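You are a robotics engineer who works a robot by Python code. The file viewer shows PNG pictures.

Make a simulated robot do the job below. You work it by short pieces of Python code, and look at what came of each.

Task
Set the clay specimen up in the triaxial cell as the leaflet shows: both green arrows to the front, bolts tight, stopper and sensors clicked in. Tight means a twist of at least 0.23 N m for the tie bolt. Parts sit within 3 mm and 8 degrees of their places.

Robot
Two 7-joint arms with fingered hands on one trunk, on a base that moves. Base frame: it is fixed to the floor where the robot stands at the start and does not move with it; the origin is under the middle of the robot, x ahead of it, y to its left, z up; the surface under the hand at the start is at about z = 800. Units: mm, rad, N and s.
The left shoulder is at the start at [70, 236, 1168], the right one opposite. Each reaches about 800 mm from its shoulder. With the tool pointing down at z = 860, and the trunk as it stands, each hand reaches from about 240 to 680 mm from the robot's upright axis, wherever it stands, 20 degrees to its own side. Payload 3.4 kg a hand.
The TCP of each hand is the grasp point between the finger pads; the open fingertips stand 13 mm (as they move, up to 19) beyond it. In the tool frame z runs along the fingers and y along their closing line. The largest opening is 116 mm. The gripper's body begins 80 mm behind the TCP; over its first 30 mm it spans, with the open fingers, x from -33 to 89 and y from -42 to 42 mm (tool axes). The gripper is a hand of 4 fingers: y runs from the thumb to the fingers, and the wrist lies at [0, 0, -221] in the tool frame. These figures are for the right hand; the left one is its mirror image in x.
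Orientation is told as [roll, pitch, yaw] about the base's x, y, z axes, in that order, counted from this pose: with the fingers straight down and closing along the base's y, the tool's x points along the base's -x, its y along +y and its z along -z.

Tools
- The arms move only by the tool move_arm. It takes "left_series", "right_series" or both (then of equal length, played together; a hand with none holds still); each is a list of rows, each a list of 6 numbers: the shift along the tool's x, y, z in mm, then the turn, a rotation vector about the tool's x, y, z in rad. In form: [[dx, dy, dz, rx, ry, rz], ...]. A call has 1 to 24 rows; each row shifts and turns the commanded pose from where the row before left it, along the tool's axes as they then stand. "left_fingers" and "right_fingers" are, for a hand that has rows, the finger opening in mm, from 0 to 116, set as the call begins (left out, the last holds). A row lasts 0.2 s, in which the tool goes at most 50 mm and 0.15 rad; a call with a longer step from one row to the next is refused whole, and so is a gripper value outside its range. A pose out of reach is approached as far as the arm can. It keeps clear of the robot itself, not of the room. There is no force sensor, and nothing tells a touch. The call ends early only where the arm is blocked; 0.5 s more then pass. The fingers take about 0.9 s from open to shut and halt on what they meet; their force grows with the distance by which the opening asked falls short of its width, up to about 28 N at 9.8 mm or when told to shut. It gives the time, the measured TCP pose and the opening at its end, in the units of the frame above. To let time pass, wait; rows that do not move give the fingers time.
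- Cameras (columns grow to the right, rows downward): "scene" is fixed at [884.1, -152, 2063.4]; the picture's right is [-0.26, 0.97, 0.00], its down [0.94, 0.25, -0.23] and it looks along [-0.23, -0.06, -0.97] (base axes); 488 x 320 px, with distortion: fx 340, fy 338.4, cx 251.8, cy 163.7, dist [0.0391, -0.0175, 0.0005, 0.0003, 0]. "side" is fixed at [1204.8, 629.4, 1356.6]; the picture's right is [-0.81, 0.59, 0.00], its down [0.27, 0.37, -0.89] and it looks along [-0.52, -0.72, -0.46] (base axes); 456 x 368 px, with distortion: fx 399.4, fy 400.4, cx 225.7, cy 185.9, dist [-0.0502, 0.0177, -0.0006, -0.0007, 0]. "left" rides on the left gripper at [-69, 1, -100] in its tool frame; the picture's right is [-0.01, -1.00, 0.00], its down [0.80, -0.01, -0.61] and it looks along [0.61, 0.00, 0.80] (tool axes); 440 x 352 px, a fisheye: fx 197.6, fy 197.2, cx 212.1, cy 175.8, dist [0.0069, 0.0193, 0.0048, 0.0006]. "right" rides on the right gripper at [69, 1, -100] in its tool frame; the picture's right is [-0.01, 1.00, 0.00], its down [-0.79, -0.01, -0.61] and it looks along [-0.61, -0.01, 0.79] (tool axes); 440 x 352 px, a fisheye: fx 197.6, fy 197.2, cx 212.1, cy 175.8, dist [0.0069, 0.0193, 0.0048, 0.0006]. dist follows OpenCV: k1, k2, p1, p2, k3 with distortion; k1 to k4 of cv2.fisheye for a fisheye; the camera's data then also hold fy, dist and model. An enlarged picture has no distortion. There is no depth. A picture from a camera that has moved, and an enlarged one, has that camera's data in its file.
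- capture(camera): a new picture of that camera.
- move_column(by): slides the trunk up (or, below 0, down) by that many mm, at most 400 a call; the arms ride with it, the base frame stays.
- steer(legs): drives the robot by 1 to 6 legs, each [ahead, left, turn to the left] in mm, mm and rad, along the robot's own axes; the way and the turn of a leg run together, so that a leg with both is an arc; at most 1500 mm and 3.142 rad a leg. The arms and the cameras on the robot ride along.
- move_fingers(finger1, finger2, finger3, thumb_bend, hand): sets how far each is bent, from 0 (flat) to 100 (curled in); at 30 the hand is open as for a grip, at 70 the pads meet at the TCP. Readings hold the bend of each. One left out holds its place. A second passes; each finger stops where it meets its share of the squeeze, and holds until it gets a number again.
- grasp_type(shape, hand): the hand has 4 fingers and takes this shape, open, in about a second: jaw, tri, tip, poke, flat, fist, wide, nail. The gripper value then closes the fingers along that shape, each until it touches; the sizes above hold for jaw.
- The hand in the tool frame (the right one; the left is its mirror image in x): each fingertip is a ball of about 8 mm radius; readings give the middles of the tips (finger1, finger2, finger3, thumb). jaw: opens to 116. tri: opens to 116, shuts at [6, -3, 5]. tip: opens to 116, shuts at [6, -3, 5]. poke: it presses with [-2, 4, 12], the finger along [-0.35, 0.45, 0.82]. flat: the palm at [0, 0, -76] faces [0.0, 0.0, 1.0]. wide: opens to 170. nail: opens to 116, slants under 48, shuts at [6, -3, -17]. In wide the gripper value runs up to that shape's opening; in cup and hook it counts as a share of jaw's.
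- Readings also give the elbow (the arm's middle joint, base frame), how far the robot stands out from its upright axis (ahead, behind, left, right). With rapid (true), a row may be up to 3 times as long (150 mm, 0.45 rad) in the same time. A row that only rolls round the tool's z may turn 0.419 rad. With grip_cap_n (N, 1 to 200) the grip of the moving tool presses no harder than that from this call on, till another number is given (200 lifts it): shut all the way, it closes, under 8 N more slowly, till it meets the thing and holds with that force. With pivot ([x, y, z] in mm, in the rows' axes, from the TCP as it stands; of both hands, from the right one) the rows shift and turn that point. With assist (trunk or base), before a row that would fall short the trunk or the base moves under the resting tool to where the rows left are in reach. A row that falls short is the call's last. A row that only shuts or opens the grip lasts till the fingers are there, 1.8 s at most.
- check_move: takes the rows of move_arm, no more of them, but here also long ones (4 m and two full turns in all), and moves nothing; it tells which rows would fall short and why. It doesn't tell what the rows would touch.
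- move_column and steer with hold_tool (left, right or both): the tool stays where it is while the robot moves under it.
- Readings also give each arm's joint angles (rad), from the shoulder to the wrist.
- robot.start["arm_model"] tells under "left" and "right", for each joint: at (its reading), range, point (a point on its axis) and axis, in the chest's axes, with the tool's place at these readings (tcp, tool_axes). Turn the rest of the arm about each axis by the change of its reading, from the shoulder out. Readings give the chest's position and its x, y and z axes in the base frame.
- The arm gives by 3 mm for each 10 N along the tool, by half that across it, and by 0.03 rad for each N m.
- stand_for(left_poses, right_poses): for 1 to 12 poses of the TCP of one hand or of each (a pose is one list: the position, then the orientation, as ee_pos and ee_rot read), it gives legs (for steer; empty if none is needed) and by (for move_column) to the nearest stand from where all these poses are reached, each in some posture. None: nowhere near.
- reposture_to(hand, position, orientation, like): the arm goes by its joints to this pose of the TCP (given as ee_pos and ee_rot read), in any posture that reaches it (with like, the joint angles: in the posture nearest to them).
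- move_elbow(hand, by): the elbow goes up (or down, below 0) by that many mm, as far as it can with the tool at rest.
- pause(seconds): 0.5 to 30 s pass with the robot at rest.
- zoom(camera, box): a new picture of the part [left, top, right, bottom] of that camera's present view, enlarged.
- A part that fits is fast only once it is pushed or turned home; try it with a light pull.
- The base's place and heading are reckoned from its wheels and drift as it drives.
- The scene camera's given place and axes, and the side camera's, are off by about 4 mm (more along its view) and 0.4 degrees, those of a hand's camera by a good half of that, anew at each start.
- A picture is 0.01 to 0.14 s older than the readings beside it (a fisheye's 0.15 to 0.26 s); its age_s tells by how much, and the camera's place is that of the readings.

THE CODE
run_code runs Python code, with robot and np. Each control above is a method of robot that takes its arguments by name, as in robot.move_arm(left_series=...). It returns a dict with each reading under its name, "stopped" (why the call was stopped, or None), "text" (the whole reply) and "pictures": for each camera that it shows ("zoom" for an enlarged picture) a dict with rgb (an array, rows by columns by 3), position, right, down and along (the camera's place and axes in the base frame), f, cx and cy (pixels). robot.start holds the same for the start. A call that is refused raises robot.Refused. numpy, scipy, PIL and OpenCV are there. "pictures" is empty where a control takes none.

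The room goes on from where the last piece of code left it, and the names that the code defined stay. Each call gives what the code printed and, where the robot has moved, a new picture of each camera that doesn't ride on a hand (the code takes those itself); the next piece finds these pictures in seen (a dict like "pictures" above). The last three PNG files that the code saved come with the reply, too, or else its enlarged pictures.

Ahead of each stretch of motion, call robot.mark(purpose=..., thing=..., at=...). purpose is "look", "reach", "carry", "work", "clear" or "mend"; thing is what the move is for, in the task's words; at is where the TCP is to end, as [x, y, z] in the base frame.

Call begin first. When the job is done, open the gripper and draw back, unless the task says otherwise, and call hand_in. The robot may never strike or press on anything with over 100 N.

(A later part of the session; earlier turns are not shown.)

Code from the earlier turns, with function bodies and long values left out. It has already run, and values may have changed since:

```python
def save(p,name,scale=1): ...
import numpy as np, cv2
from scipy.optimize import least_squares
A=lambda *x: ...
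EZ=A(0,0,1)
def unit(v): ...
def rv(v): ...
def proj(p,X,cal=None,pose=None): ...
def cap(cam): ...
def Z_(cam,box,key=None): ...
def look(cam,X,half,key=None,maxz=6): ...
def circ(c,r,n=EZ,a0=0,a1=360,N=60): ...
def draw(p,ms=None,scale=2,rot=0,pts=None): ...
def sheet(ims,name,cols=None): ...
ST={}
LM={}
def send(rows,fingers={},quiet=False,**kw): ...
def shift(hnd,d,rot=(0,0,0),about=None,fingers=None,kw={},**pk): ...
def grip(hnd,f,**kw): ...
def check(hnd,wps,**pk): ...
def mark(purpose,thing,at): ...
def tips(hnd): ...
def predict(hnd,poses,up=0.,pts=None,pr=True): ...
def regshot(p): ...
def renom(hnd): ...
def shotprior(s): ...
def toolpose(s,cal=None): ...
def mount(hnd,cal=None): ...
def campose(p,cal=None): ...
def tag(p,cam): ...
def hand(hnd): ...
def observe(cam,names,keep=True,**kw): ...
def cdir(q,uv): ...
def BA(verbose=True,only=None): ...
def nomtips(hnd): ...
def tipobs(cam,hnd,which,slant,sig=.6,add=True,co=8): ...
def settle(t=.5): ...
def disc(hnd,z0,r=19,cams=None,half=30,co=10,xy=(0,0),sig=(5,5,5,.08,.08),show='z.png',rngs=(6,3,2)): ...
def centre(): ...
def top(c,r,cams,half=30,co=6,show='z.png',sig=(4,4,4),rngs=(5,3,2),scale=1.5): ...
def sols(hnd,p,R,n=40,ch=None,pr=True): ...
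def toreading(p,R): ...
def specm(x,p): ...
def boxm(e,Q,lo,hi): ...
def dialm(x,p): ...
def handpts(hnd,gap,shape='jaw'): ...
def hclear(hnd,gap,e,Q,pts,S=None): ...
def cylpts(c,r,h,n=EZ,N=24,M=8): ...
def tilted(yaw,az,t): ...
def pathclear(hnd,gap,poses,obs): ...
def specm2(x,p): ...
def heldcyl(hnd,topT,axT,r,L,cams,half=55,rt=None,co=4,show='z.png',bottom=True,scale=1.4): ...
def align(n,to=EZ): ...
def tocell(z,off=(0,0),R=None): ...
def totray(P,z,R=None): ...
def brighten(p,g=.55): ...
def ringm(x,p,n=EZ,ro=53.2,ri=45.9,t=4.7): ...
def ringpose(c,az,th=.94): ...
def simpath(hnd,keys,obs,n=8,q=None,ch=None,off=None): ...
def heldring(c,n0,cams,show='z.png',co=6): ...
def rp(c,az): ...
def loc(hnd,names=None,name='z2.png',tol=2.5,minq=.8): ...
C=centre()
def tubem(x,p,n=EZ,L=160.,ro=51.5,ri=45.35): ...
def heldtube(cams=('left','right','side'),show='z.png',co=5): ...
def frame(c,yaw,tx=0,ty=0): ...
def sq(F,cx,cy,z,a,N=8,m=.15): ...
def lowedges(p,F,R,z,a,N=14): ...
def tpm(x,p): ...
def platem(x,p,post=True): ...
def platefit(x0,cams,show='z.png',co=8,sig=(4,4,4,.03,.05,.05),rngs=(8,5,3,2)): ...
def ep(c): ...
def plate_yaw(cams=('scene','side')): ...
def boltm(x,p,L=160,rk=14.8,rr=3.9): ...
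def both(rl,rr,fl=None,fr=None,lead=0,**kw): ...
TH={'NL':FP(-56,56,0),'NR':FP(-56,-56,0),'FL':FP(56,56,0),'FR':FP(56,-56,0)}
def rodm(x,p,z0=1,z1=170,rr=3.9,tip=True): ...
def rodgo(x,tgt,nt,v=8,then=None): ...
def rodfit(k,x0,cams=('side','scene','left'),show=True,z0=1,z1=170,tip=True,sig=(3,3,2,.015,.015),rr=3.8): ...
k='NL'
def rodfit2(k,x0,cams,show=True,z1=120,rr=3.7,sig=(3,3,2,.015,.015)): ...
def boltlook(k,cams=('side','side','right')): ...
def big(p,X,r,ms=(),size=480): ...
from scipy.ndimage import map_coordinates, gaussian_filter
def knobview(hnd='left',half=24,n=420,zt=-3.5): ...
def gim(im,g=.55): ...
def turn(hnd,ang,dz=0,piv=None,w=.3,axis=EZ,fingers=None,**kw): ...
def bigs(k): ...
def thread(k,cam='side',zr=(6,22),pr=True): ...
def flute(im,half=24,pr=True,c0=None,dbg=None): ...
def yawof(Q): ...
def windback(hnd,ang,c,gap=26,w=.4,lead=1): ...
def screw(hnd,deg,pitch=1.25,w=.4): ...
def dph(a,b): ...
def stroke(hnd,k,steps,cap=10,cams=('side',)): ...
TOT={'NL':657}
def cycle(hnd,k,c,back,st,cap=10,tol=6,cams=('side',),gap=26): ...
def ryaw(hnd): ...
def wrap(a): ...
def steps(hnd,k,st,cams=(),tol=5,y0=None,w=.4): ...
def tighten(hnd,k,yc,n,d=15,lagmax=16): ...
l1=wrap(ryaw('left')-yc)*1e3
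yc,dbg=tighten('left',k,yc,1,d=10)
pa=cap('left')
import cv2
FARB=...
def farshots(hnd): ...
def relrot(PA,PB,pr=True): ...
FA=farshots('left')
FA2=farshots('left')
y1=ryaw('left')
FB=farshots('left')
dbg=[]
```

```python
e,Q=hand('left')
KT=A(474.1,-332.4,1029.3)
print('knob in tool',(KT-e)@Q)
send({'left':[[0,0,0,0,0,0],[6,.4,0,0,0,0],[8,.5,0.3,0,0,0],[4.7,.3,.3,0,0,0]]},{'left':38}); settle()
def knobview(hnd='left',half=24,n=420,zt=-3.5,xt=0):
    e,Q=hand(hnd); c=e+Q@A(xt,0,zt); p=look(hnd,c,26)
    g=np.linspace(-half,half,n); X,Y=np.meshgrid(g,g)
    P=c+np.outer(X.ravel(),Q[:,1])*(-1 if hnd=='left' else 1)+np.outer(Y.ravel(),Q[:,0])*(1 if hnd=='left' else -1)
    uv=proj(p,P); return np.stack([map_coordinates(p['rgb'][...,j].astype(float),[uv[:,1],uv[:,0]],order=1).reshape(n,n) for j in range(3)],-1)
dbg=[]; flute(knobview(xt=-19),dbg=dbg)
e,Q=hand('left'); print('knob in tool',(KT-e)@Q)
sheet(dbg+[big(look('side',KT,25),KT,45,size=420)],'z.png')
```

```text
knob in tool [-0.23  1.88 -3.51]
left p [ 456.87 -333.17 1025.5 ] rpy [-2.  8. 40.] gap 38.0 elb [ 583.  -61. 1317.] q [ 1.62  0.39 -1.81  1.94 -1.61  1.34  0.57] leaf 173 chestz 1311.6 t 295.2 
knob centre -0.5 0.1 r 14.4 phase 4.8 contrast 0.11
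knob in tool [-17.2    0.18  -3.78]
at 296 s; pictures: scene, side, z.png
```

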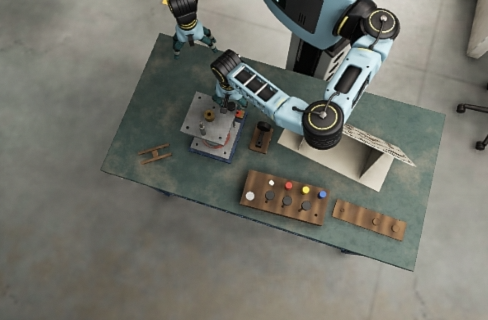

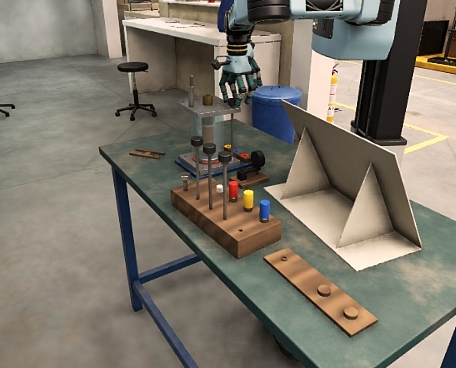

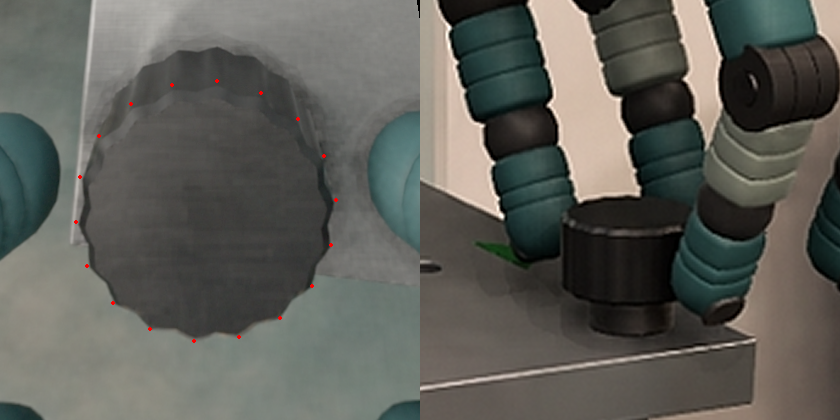

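```python
PIV=[-19,0,4.5]
def screwp(hnd,deg,pitch=1.25,w=.14,piv=PIV,fingers=None,pre=0):
    ang=np.radians(deg); n=int(np.ceil(abs(ang)/w))+1; wts=np.ones(n); wts[0]=wts[-1]=.5; d=wts/wts.sum()
    return send({hnd:[[0]*6]*pre+[[0,0,pitch*deg/360*t,0,0,ang*t] for t in d]},{} if fingers is None else {hnd:fingers},pivot=list(map(float,piv)))
ya=ryaw('left')
grip('left',16,grip_cap_n=200); yb=ryaw('left'); settle(); yc=np.mean([ya,yb,ryaw('left')])
e,Q=hand('left'); print(((tips('left')-e)@Q).round(1).tolist())
def tightenp(hnd,k,yc,n,d=12):
    dbg=[]; ph=flute(knobview(hnd,xt=-19),dbg=dbg)
    for j in range(n):
        screwp(hnd,d,pitch=0,w=.1); y1=ryaw(hnd); settle(); yc-=np.radians(d)
        p2=flute(knobview(hnd,xt=-19),dbg=dbg); s=(p2-ph+2.5)%20-2.5; ph=p2
        lag=(wrap(y1-yc)*1e3,wrap(ryaw(hnd)-yc)*1e3)
        print('   slip %.1f of %d'%(s,d),'lag mrad %.0f %.0f'%lag)
        if s>d*.75 or np.mean(lag)>20: break
    e,Q=hand(hnd); print(((tips(hnd)-e)@Q).round(1).tolist())
    return yc,dbg
yc,dbg=tightenp('left',k,yc,3)
sheet(dbg,'z.png',4)
```

```text
left p [ 457.08 -333.47 1025.1 ] rpy [ 0.  9. 36.] gap 21.3 elb [ 583.  -62. 1316.] q [ 1.62  0.39 -1.81  1.94 -1.61  1.34  0.57] leaf 173 chestz 1311.6 t 297.3 
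[[-18.8, 19.9, 4.5], [18.6, 5.6, 1.1], [19.1, -4.5, -0.2], [-18.6, -18.5, 4.2]]
knob centre -0.9 0.3 r 14.5 phase 6.0 contrast 0.13
left p [ 456.46 -329.67 1025.7 ] rpy [   1.    9. -162.] gap 20.5 elb [ 584.  -58. 1317.] q [ 1.62  0.4  -1.81  1.95 -1.61  1.34  0.37] leaf 172 chestz 1311.7 t 299.1 
knob centre 0.1 0.5 r 14.1 phase 15.1 contrast 0.14
   slip 9.1 of 12 lag mrad 10 10
[[-18.8, 19.9, 4.5], [18.7, 7.3, 0.3], [19.1, -4.5, -0.2], [-18.6, -18.5, 4.2]]
at 300 s; pictures: scene, side, z.png
```

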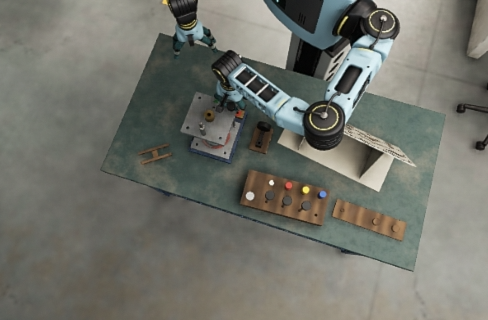

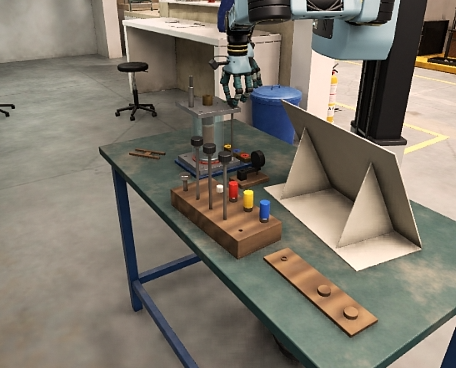

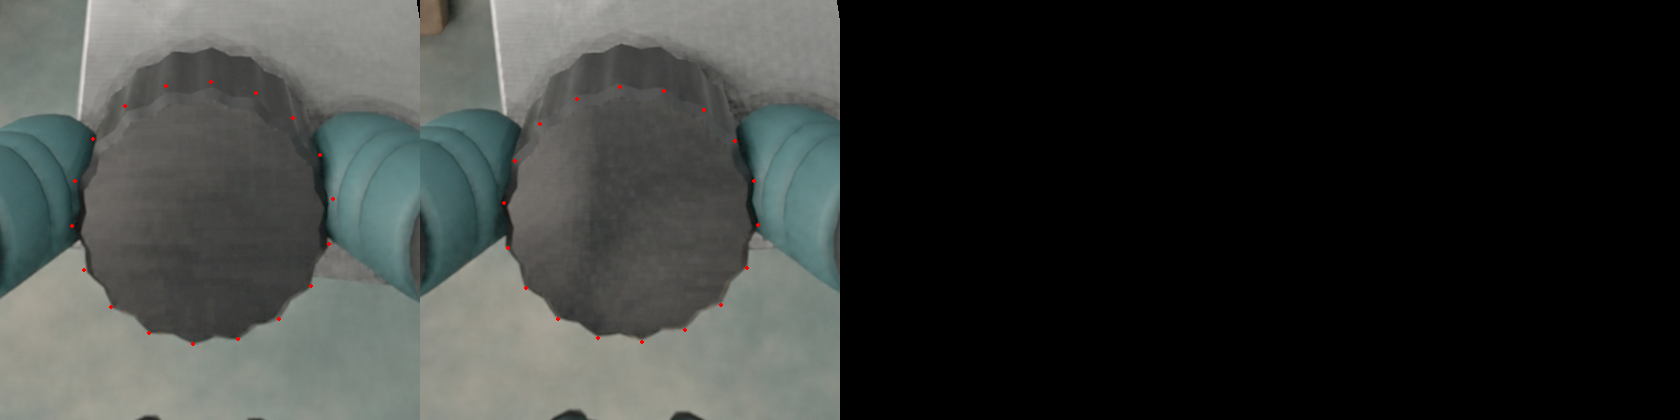

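```python
yc,dbg=tightenp('left',k,yc,1,d=10)
FA=farshots('left')
grip('left',40); y1=ryaw('left'); settle(); FB=farshots('left'); w_=relrot(FA,FB); print('twist held: %.2f N m'%(-w_[2]/30))
print('lag',wrap(y1-yc)*1e3,wrap(ryaw('left')-yc)*1e3)
ph=flute(knobview(xt=-19),dbg=dbg); print('world phase',(ph+np.degrees(ryaw('left')))%20,'before',(4.8+2.3)%20)
x_=plate_yaw()
sheet(dbg,'z2.png',4)
```

```text
knob centre -0.6 0.3 r 14.5 phase 15.5 contrast 0.11
left p [ 459.14 -326.86 1024.9 ] rpy [  -2.    7. -340.] gap 19.9 elb [ 586.  -55. 1317.] q [ 1.62  0.41 -1.82  1.96 -1.61  1.34  0.19] leaf 172 chestz 1312.0 t 300.7 
knob centre -0.3 2.3 r 14.4 phase 5.8 contrast 0.18
   slip 10.3 of 10 lag mrad 7 5
[[-18.8, 19.9, 4.5], [18.7, 7.3, 0.3], [19.3, -5.7, 0.8], [-18.6, -18.5, 4.2]]
left p [ 456.73 -325.77 1025.  ] rpy [  -3.   10. -345.] gap 40.3 elb [ 583.  -55. 1317.] q [ 1.62  0.41 -1.82  1.96 -1.61  1.34  0.19] leaf 171 chestz 1312.0 t 302.6 
hand turned (mrad, base axes) [ 1.25  1.98 -3.  ] n 136 med res 0.29
twist held: 0.10 N m
lag 1.6391021054191768 1.6391021054191768
knob centre -0.2 1.0 r 14.4 phase 6.6 contrast 0.20
world phase 6.506757760394903 before 7.1
plate centre [ 525.98 -391.18 1007.97] yaw-base mrad -2.7 tilt [-35.05  32.09] {'inl': 0.78, 'med': 0.26, 'sd': array([0.06, 0.06, 0.06, 0.  , 0.  , 0.  ])}
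at 303 s; pictures: scene, side, z.png, z2.png
```

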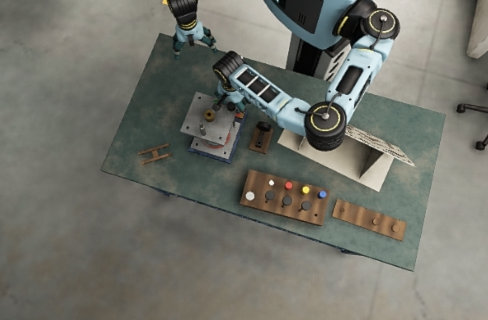

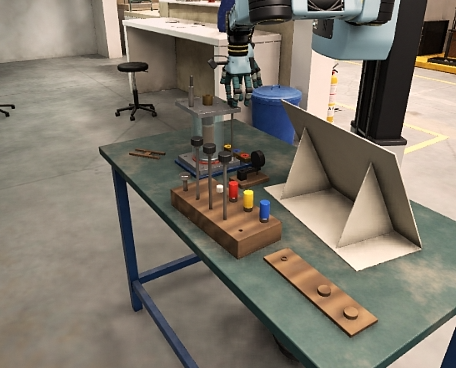

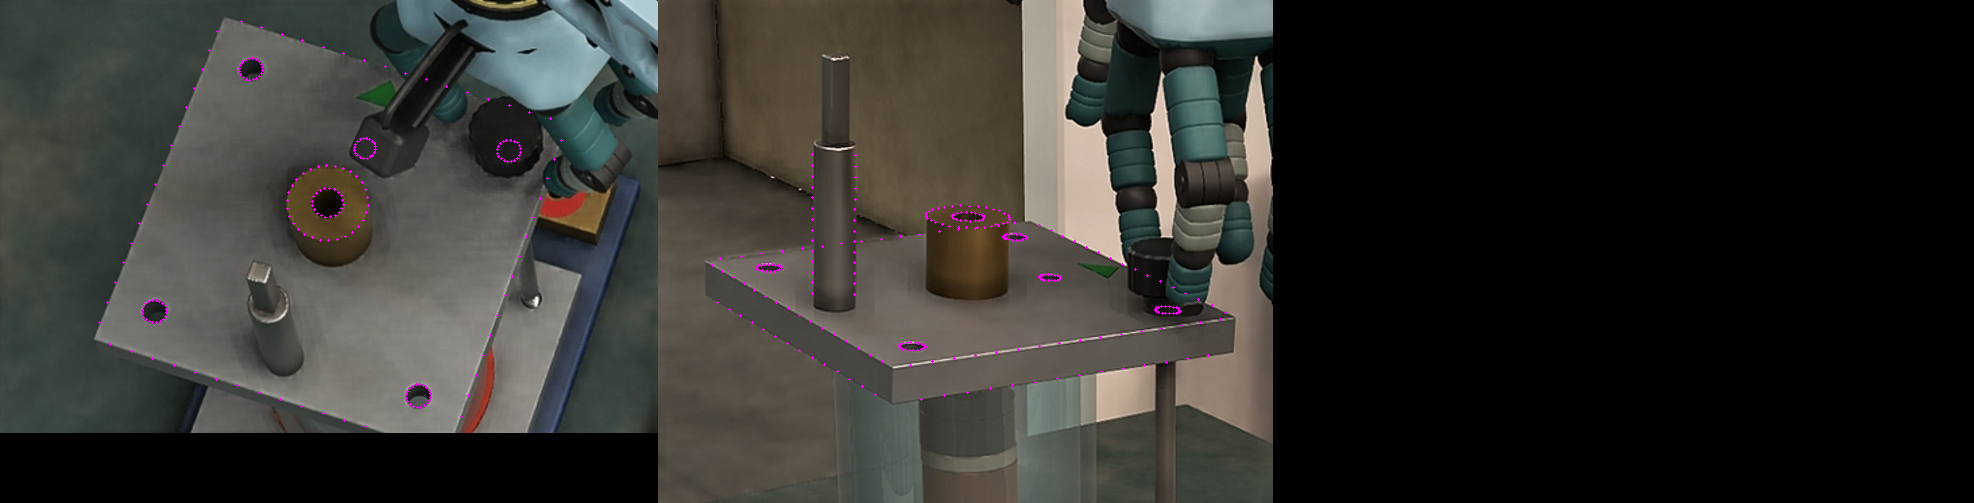

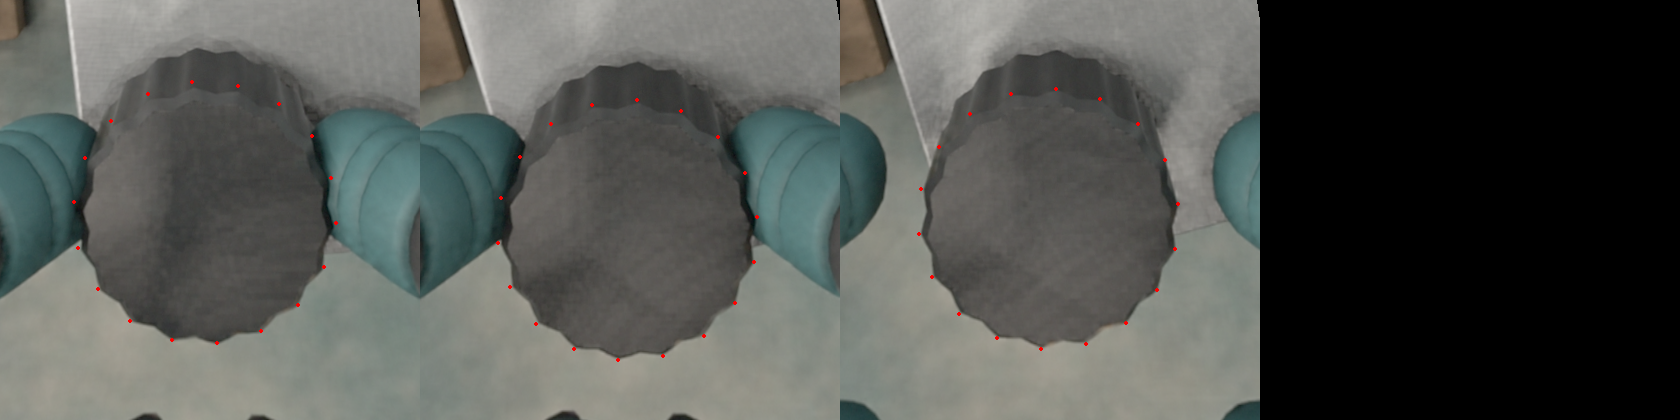

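```python
PXT=x_.copy()
loc('right',['py','pb','pr','hNR','hFR'])
ps=[look('side',A(*C[:2],990),85),look('side',A(*C[:2],840),70),look('right',A(*C[:2],845),70),look('right',A(*C[:2],960),90)]
ims=[draw(brighten(p) if False else p,[],scale=2) for p in ps]
sheet(ims,'z.png',2)
ps2=[look('side',TH['NL']+EZ*5,10),look('side',A(*C[:2],992)+A(.81,-.59,0)*51,10),look('side',A(*C[:2],992)-A(.81,-.59,0)*51,10)]
sheet([big(ps2[0],TH['NL']+EZ*5,30,[circ(TH['NL'],9.2,N=24)],640),big(ps2[1],A(*C[:2],985)+A(.81,-.59,0)*51,30,[circ(A(*C[:2],992),51.5)],640),big(ps2[2],A(*C[:2],985)-A(.81,-.59,0)*51,30,[circ(A(*C[:2],992),51.5)],640)],'z2.png',3)
```

```text
right located by ['py', 'pb', 'pr', 'hNR', 'hFR']
right p [ 303.64 -505.84 1028.02] rpy [ -1.  -4. 441.] gap 115.7 elb [  45. -663. 1292.] q [ 1.44  1.2  -1.67  2.39 -1.78  1.45  1.78] leaf 368 chestz 1312.0 t 303.1
at 303 s; pictures: z.png, z2.png
```

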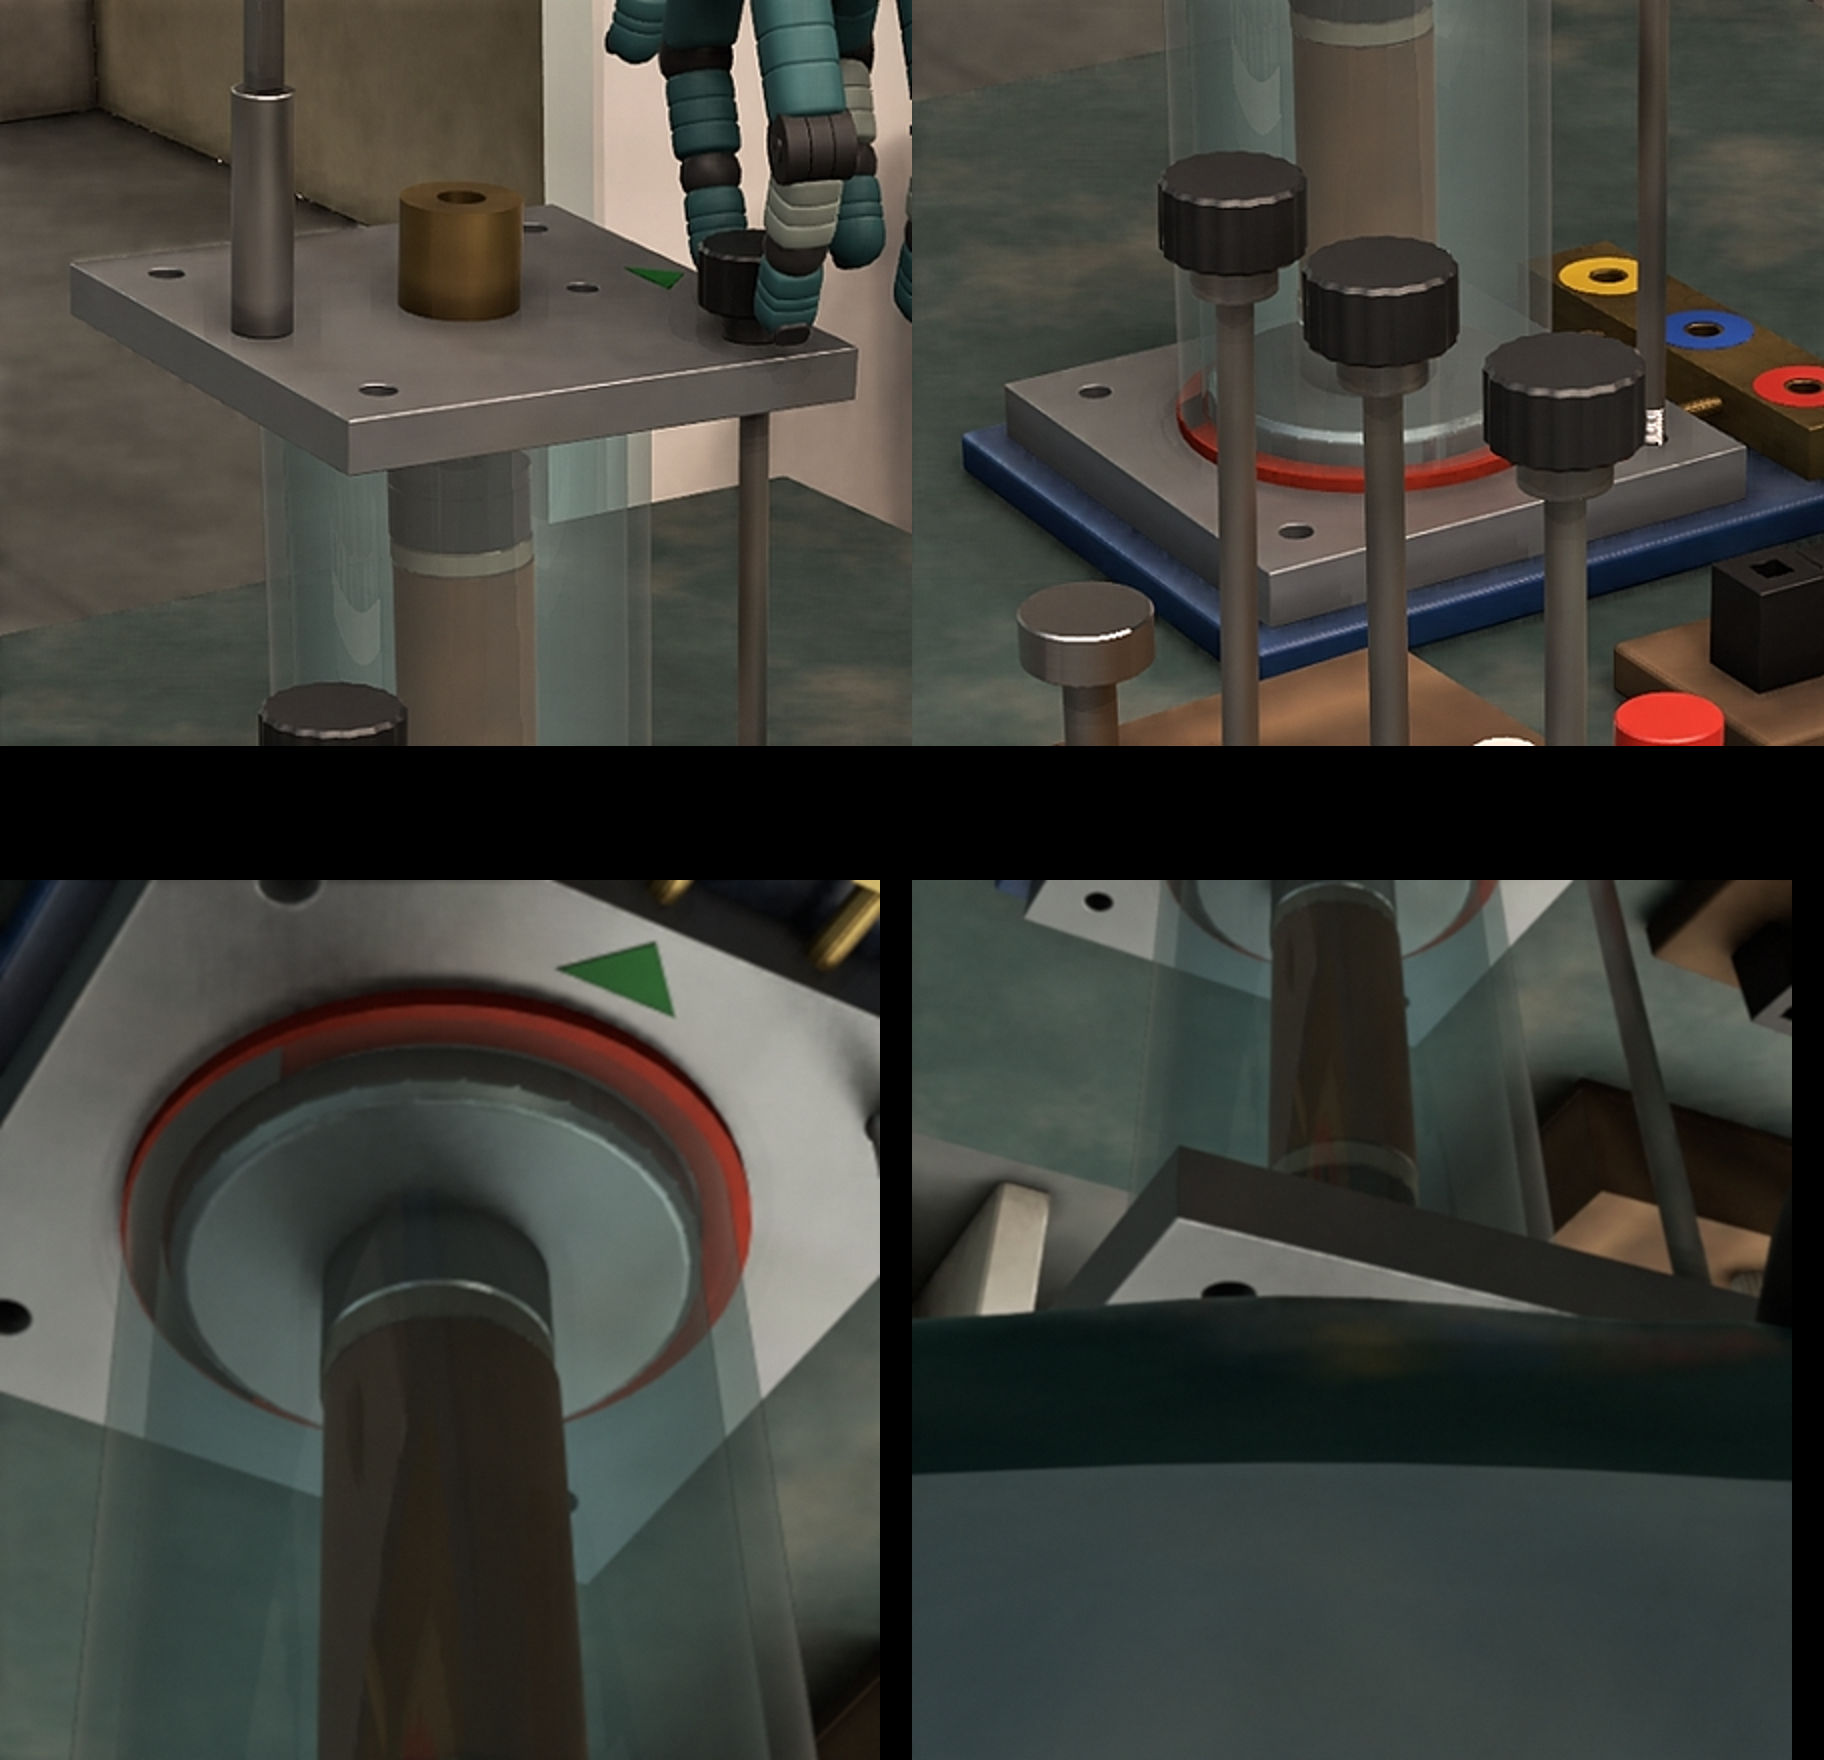

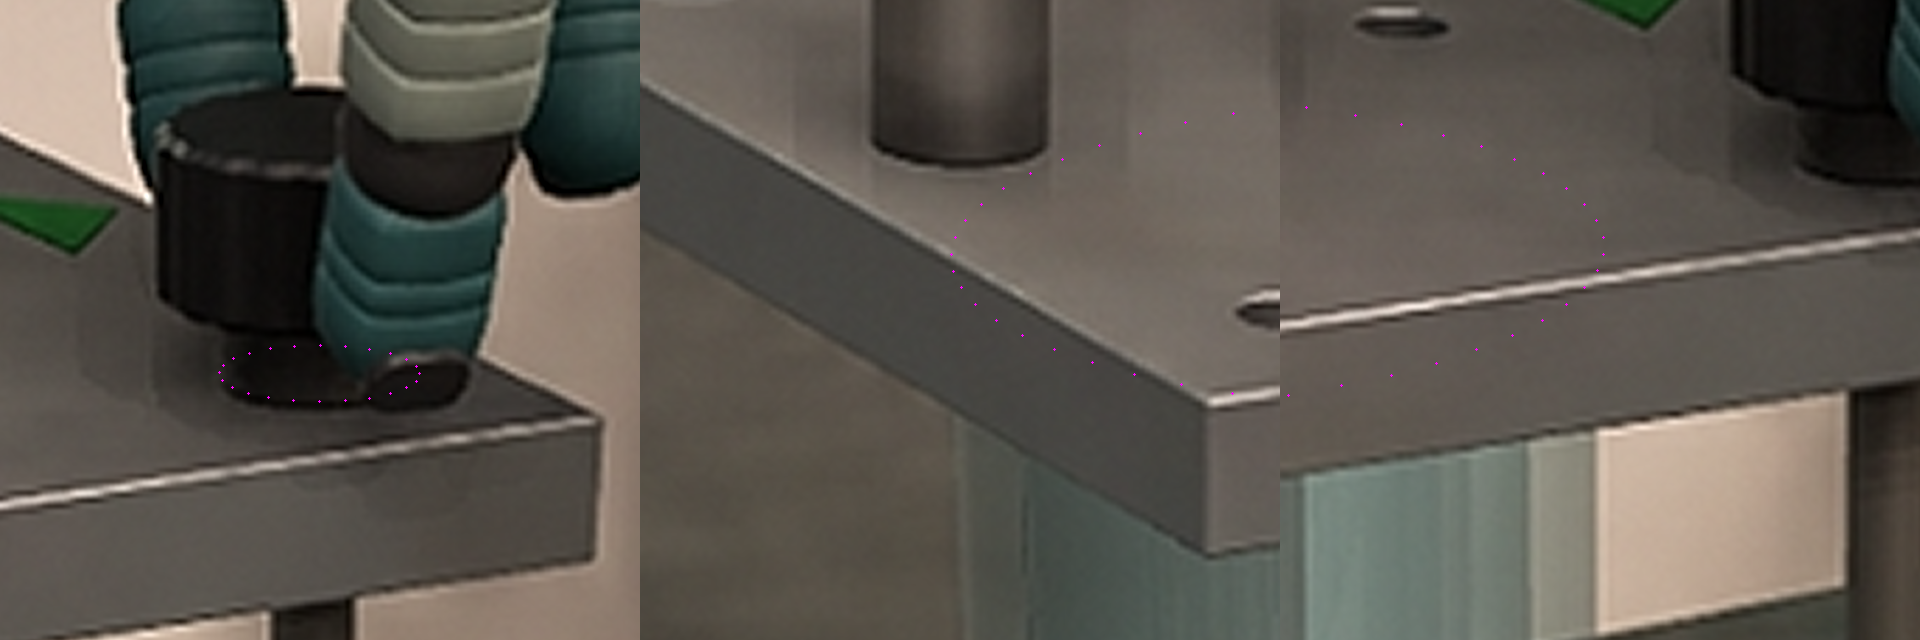

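```python
def roll(hnd,deg,dz=0,w=.4,piv=None,fingers=None,pre=None,**kw):
    """deg>0 is clockwise from above"""
    ang=np.radians(deg); n=int(np.ceil(abs(ang)/w))+1; wts=np.ones(n); wts[0]=wts[-1]=.5; d=wts/wts.sum()
    rows=[list(map(float,r)) for r in (pre or [])]+[[0,0,dz*t,0,0,ang*t] for t in d]
    if piv is not None: kw['pivot']=list(map(float,piv))
    return send({hnd:rows},{} if fingers is None else {hnd:fingers},**kw)
mark('mend','tie bolt',A(*TH['NL'][:2],1026))
try: roll('left',115,piv=[-18.6,.2,4.5],pre=[[.7,0,0,0,0,0]],w=.35)
except robot.Refused as ex: print('refused',ex)
settle(); dbg=[]; ph0=flute(knobview(xt=-19),dbg=dbg)
sheet(dbg,'z.png')
```

```text
refused row 2 steps farther than a row can; nothing moved
knob centre -0.1 1.1 r 14.3 phase 6.4 contrast 0.15
at 304 s; pictures: scene, side, z.png
```

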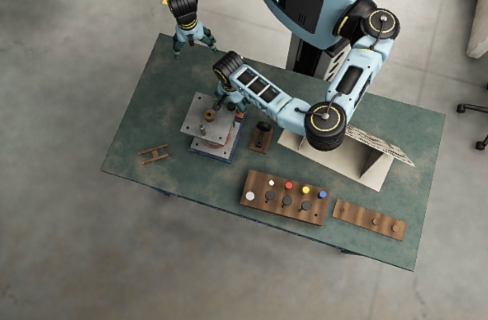

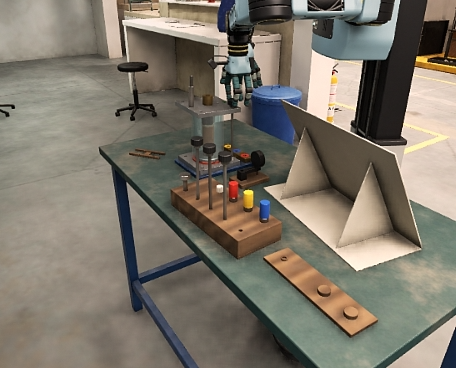

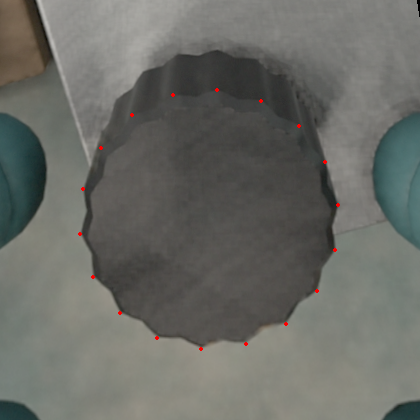

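```python
roll('left',115,piv=[-18.6,.2,4.5],pre=[[.7,0,0,0,0,0]],w=.145)
grip('left',16,grip_cap_n=200); settle(); dbg=[]; ph0=flute(knobview(xt=-19),dbg=dbg); y0=ryaw('left')
roll('left',-30,dz=-.1,piv=PIV,w=.1); settle(); ph1=flute(knobview(xt=-19),dbg=dbg); print('slip',dph(ph1,ph0),'lag',wrap(ryaw('left')-y0-np.radians(30))*1e3)
def ptilt(x0,cams=('scene','side'),show=None): return platefit(x0,list(cams),show=show,co=0,rngs=(4,3,2,2))
PXT=ptilt(PXT)
sheet(dbg,'z.png')
```

```text
left p [ 487.59 -318.3  1026.4 ] rpy [   -6.    -6. -2350.] gap 39.8 elb [ 587.  -38. 1321.] q [ 1.63  0.48 -1.83  1.94 -1.6   1.33 -1.91] leaf 175 chestz 1313.5 t 307.3 
left p [ 487.89 -318.2  1024.2 ] rpy [   -5.    -4. -2348.] gap 23.5 elb [ 587.  -38. 1321.] q [ 1.63  0.48 -1.84  1.94 -1.61  1.33 -1.9 ] leaf 174 chestz 1313.5 t 308.9 
knob centre 0.6 -0.6 r 14.5 phase 1.2 contrast 0.13
left p [ 478.67 -313.85 1025.1 ] rpy [   -4.     5. -1831.] gap 22.4 elb [ 587.  -38. 1323.] q [ 1.67  0.47 -1.85  1.98 -1.58  1.32 -1.36] leaf 172 chestz 1307.2 t 311.2 
knob centre -0.2 -0.2 r 14.3 phase 18.4 contrast 0.14
slip -2.84145417171705 lag -6.598775598298801
plate centre [ 525.46 -391.03 1007.3 ] yaw-base mrad -25.5 tilt [-23.58  26.01] {'inl': 0.77, 'med': 0.24, 'sd': array([0.06, 0.06, 0.06, 0.  , 0.  , 0.  ])}
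at 312 s; pictures: scene, side, z.png
```

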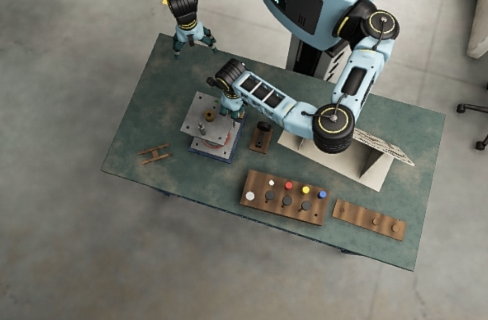

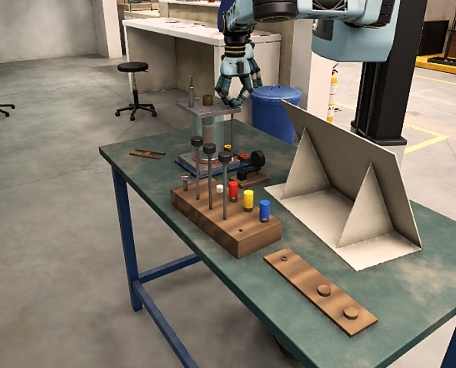

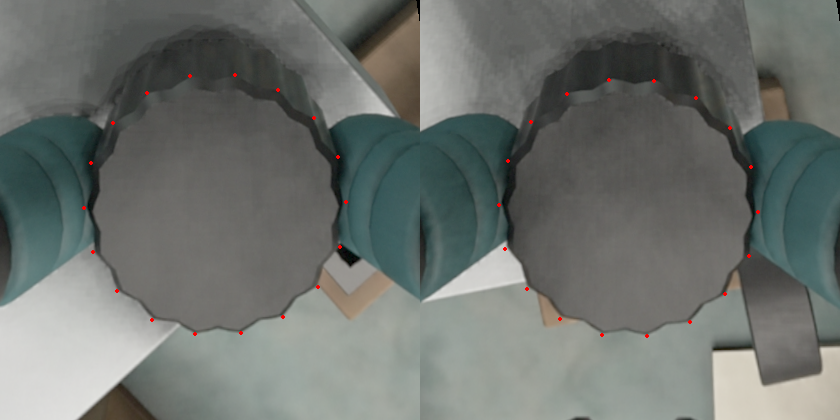

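```python
roll('left',-130,dz=-.45,piv=PIV,w=.145); settle(); ph2=flute(knobview(xt=-19),dbg=dbg); print('slip',dph(ph2,ph1))
PXT[4:]*=.4; PXT[2]=1006.5
PXT=ptilt(PXT,show='z2.png')
loc('right',['py','pb','pr','hNR','hFR'],name='o.png'); thread('NL','right')
sheet(dbg,'z.png')
```

```text
left p [ 458.31 -340.46 1025.4 ] rpy [  7.   5. 437.] gap 21.5 elb [ 580.  -69. 1313.] q [ 1.6   0.36 -1.8   1.9  -1.61  1.35  0.96] leaf 174 chestz 1311.1 t 315.7 
knob centre -0.2 -0.3 r 14.5 phase 17.1 contrast 0.18
slip -1.2699377581275044
plate centre [ 526.55 -391.   1006.08] yaw-base mrad -21.9 tilt [-7.89  8.92] {'inl': 0.82, 'med': 0.25, 'sd': array([0.06, 0.05, 0.06, 0.  , 0.  , 0.  ])}
right located by ['py', 'pb', 'pr', 'hNR', 'hFR']
right p [ 303.76 -505.68 1027.95] rpy [ -1.  -4. 441.] gap 115.7 elb [  45. -664. 1291.] q [ 1.44  1.2  -1.67  2.39 -1.78  1.45  1.78] leaf 368 chestz 1311.2 t 316.2 
right thread top 10.40 step -24.6
at 316 s; pictures: scene, side, z2.png, o.png, z.png
```

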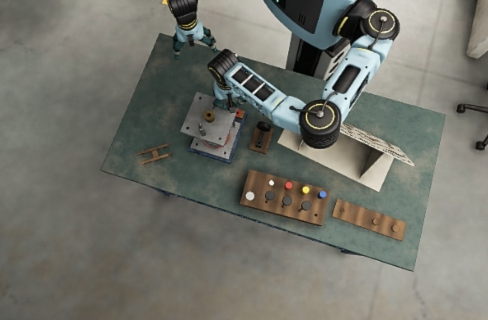

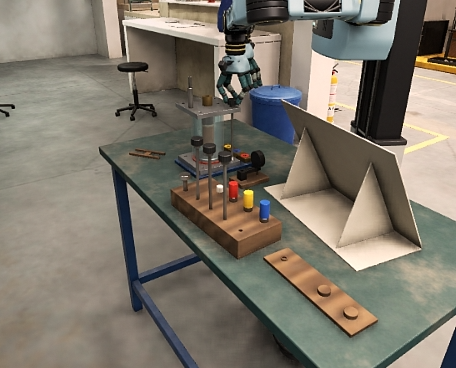

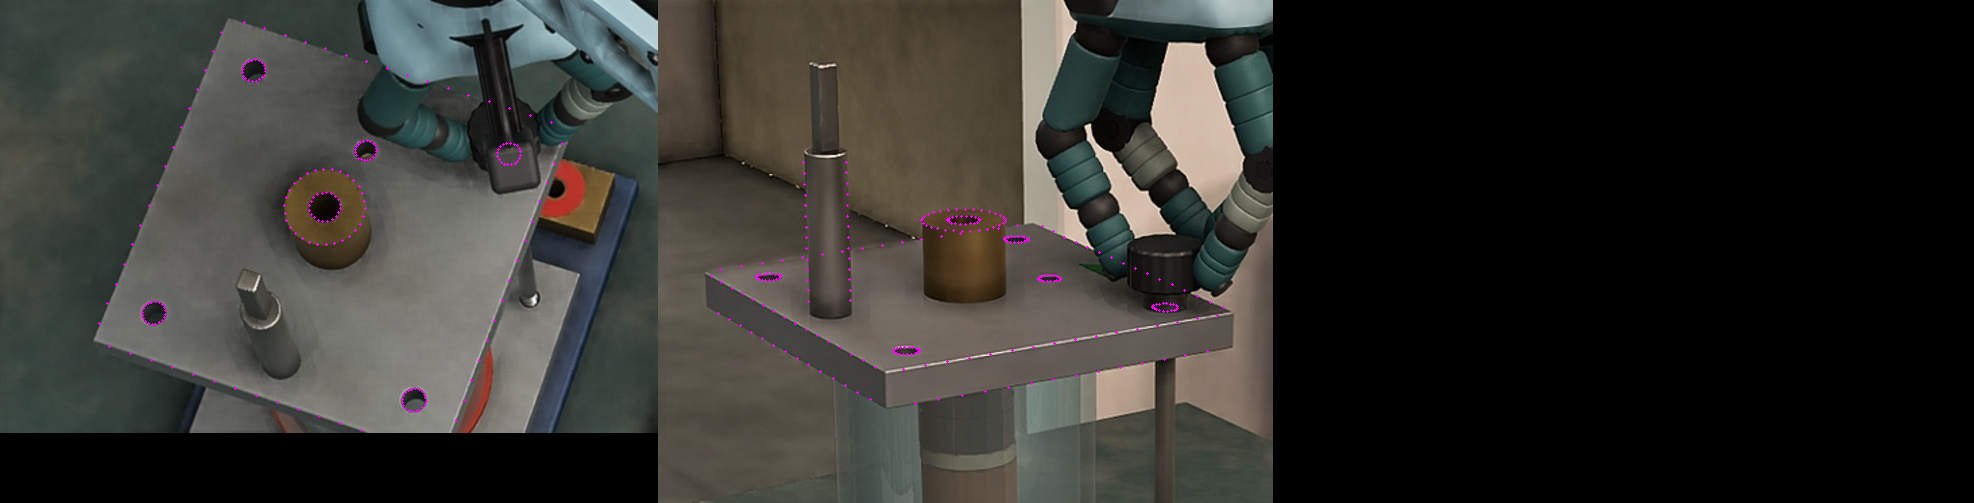

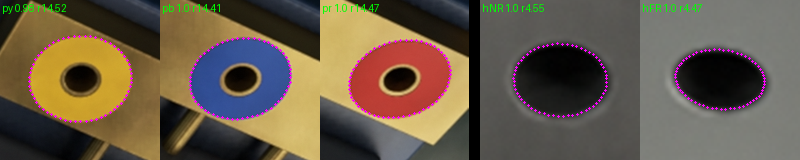

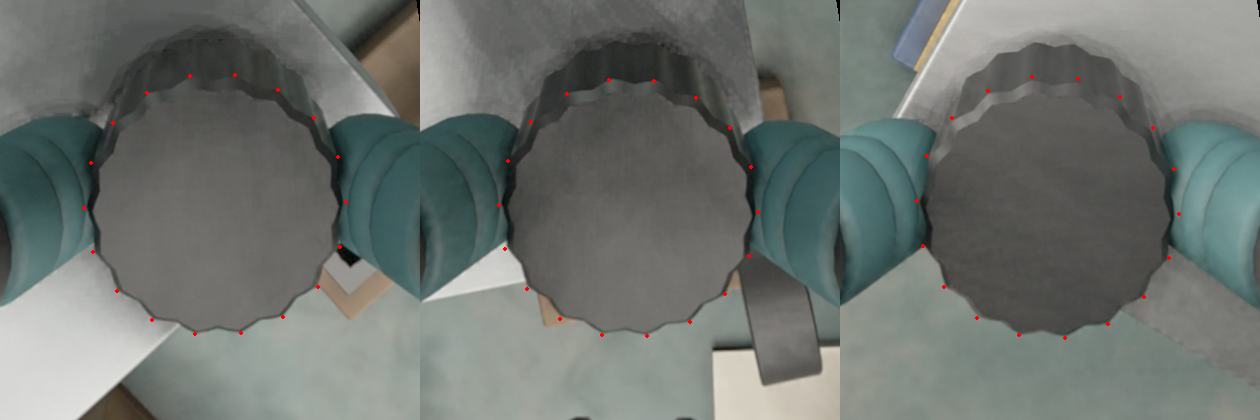

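```python
roll('left',-110,dz=-.38,piv=PIV,w=.145); settle(); ph3=flute(knobview(xt=-19),dbg=dbg); print('slip',dph(ph3,ph2))
TOT['NL']=1745-265
grip('left',40); settle()
PXT[4:]=0; PXT[2]=1005.9
PXT=ptilt(PXT,show='z2.png')
loc('right',['py','pb','pr','hNR','hFR'],name='o.png'); thread('NL','right')
ps=[look('scene',A(700,-60,930),150),look('side',A(729,-50,935),110)]
sheet([draw(p,[circ(LM[b],14.5) for b in('b1','b2','b3')],scale=1.35) for p in ps]+bigs('NL')[2:],'z.png',3)
```

```text
left p [ 487.94 -345.8  1025.5 ] rpy [   2.   -2. 2356.] gap 22.2 elb [ 582.  -62. 1311.] q [ 1.59  0.39 -1.79  1.83 -1.6   1.36  2.78] leaf 179 chestz 1310.7 t 319.8 
knob centre 0.5 -0.7 r 14.4 phase 17.0 contrast 0.18
slip -0.07099497181800629
left p [ 488.05 -346.3  1025.1 ] rpy [   2.   -5. 2360.] gap 40.7 elb [ 582.  -62. 1311.] q [ 1.59  0.39 -1.79  1.83 -1.6   1.36  2.78] leaf 179 chestz 1310.7 t 321.5 
plate centre [ 527.2  -390.76 1005.94] yaw-base mrad -12.7 tilt [-1.84  1.61] {'inl': 0.77, 'med': 0.27, 'sd': array([0.06, 0.06, 0.06, 0.  , 0.  , 0.  ])}
right located by ['py', 'pb', 'pr', 'hNR', 'hFR']
right p [ 303.59 -505.82 1028.08] rpy [ -1.  -4. 440.] gap 115.7 elb [  45. -664. 1291.] q [ 1.44  1.2  -1.67  2.39 -1.77  1.45  1.78] leaf 369 chestz 1310.7 t 322.0 
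right thread top 10.70 step -18.9
at 322 s; pictures: scene, side, z2.png, o.png, z.png
```

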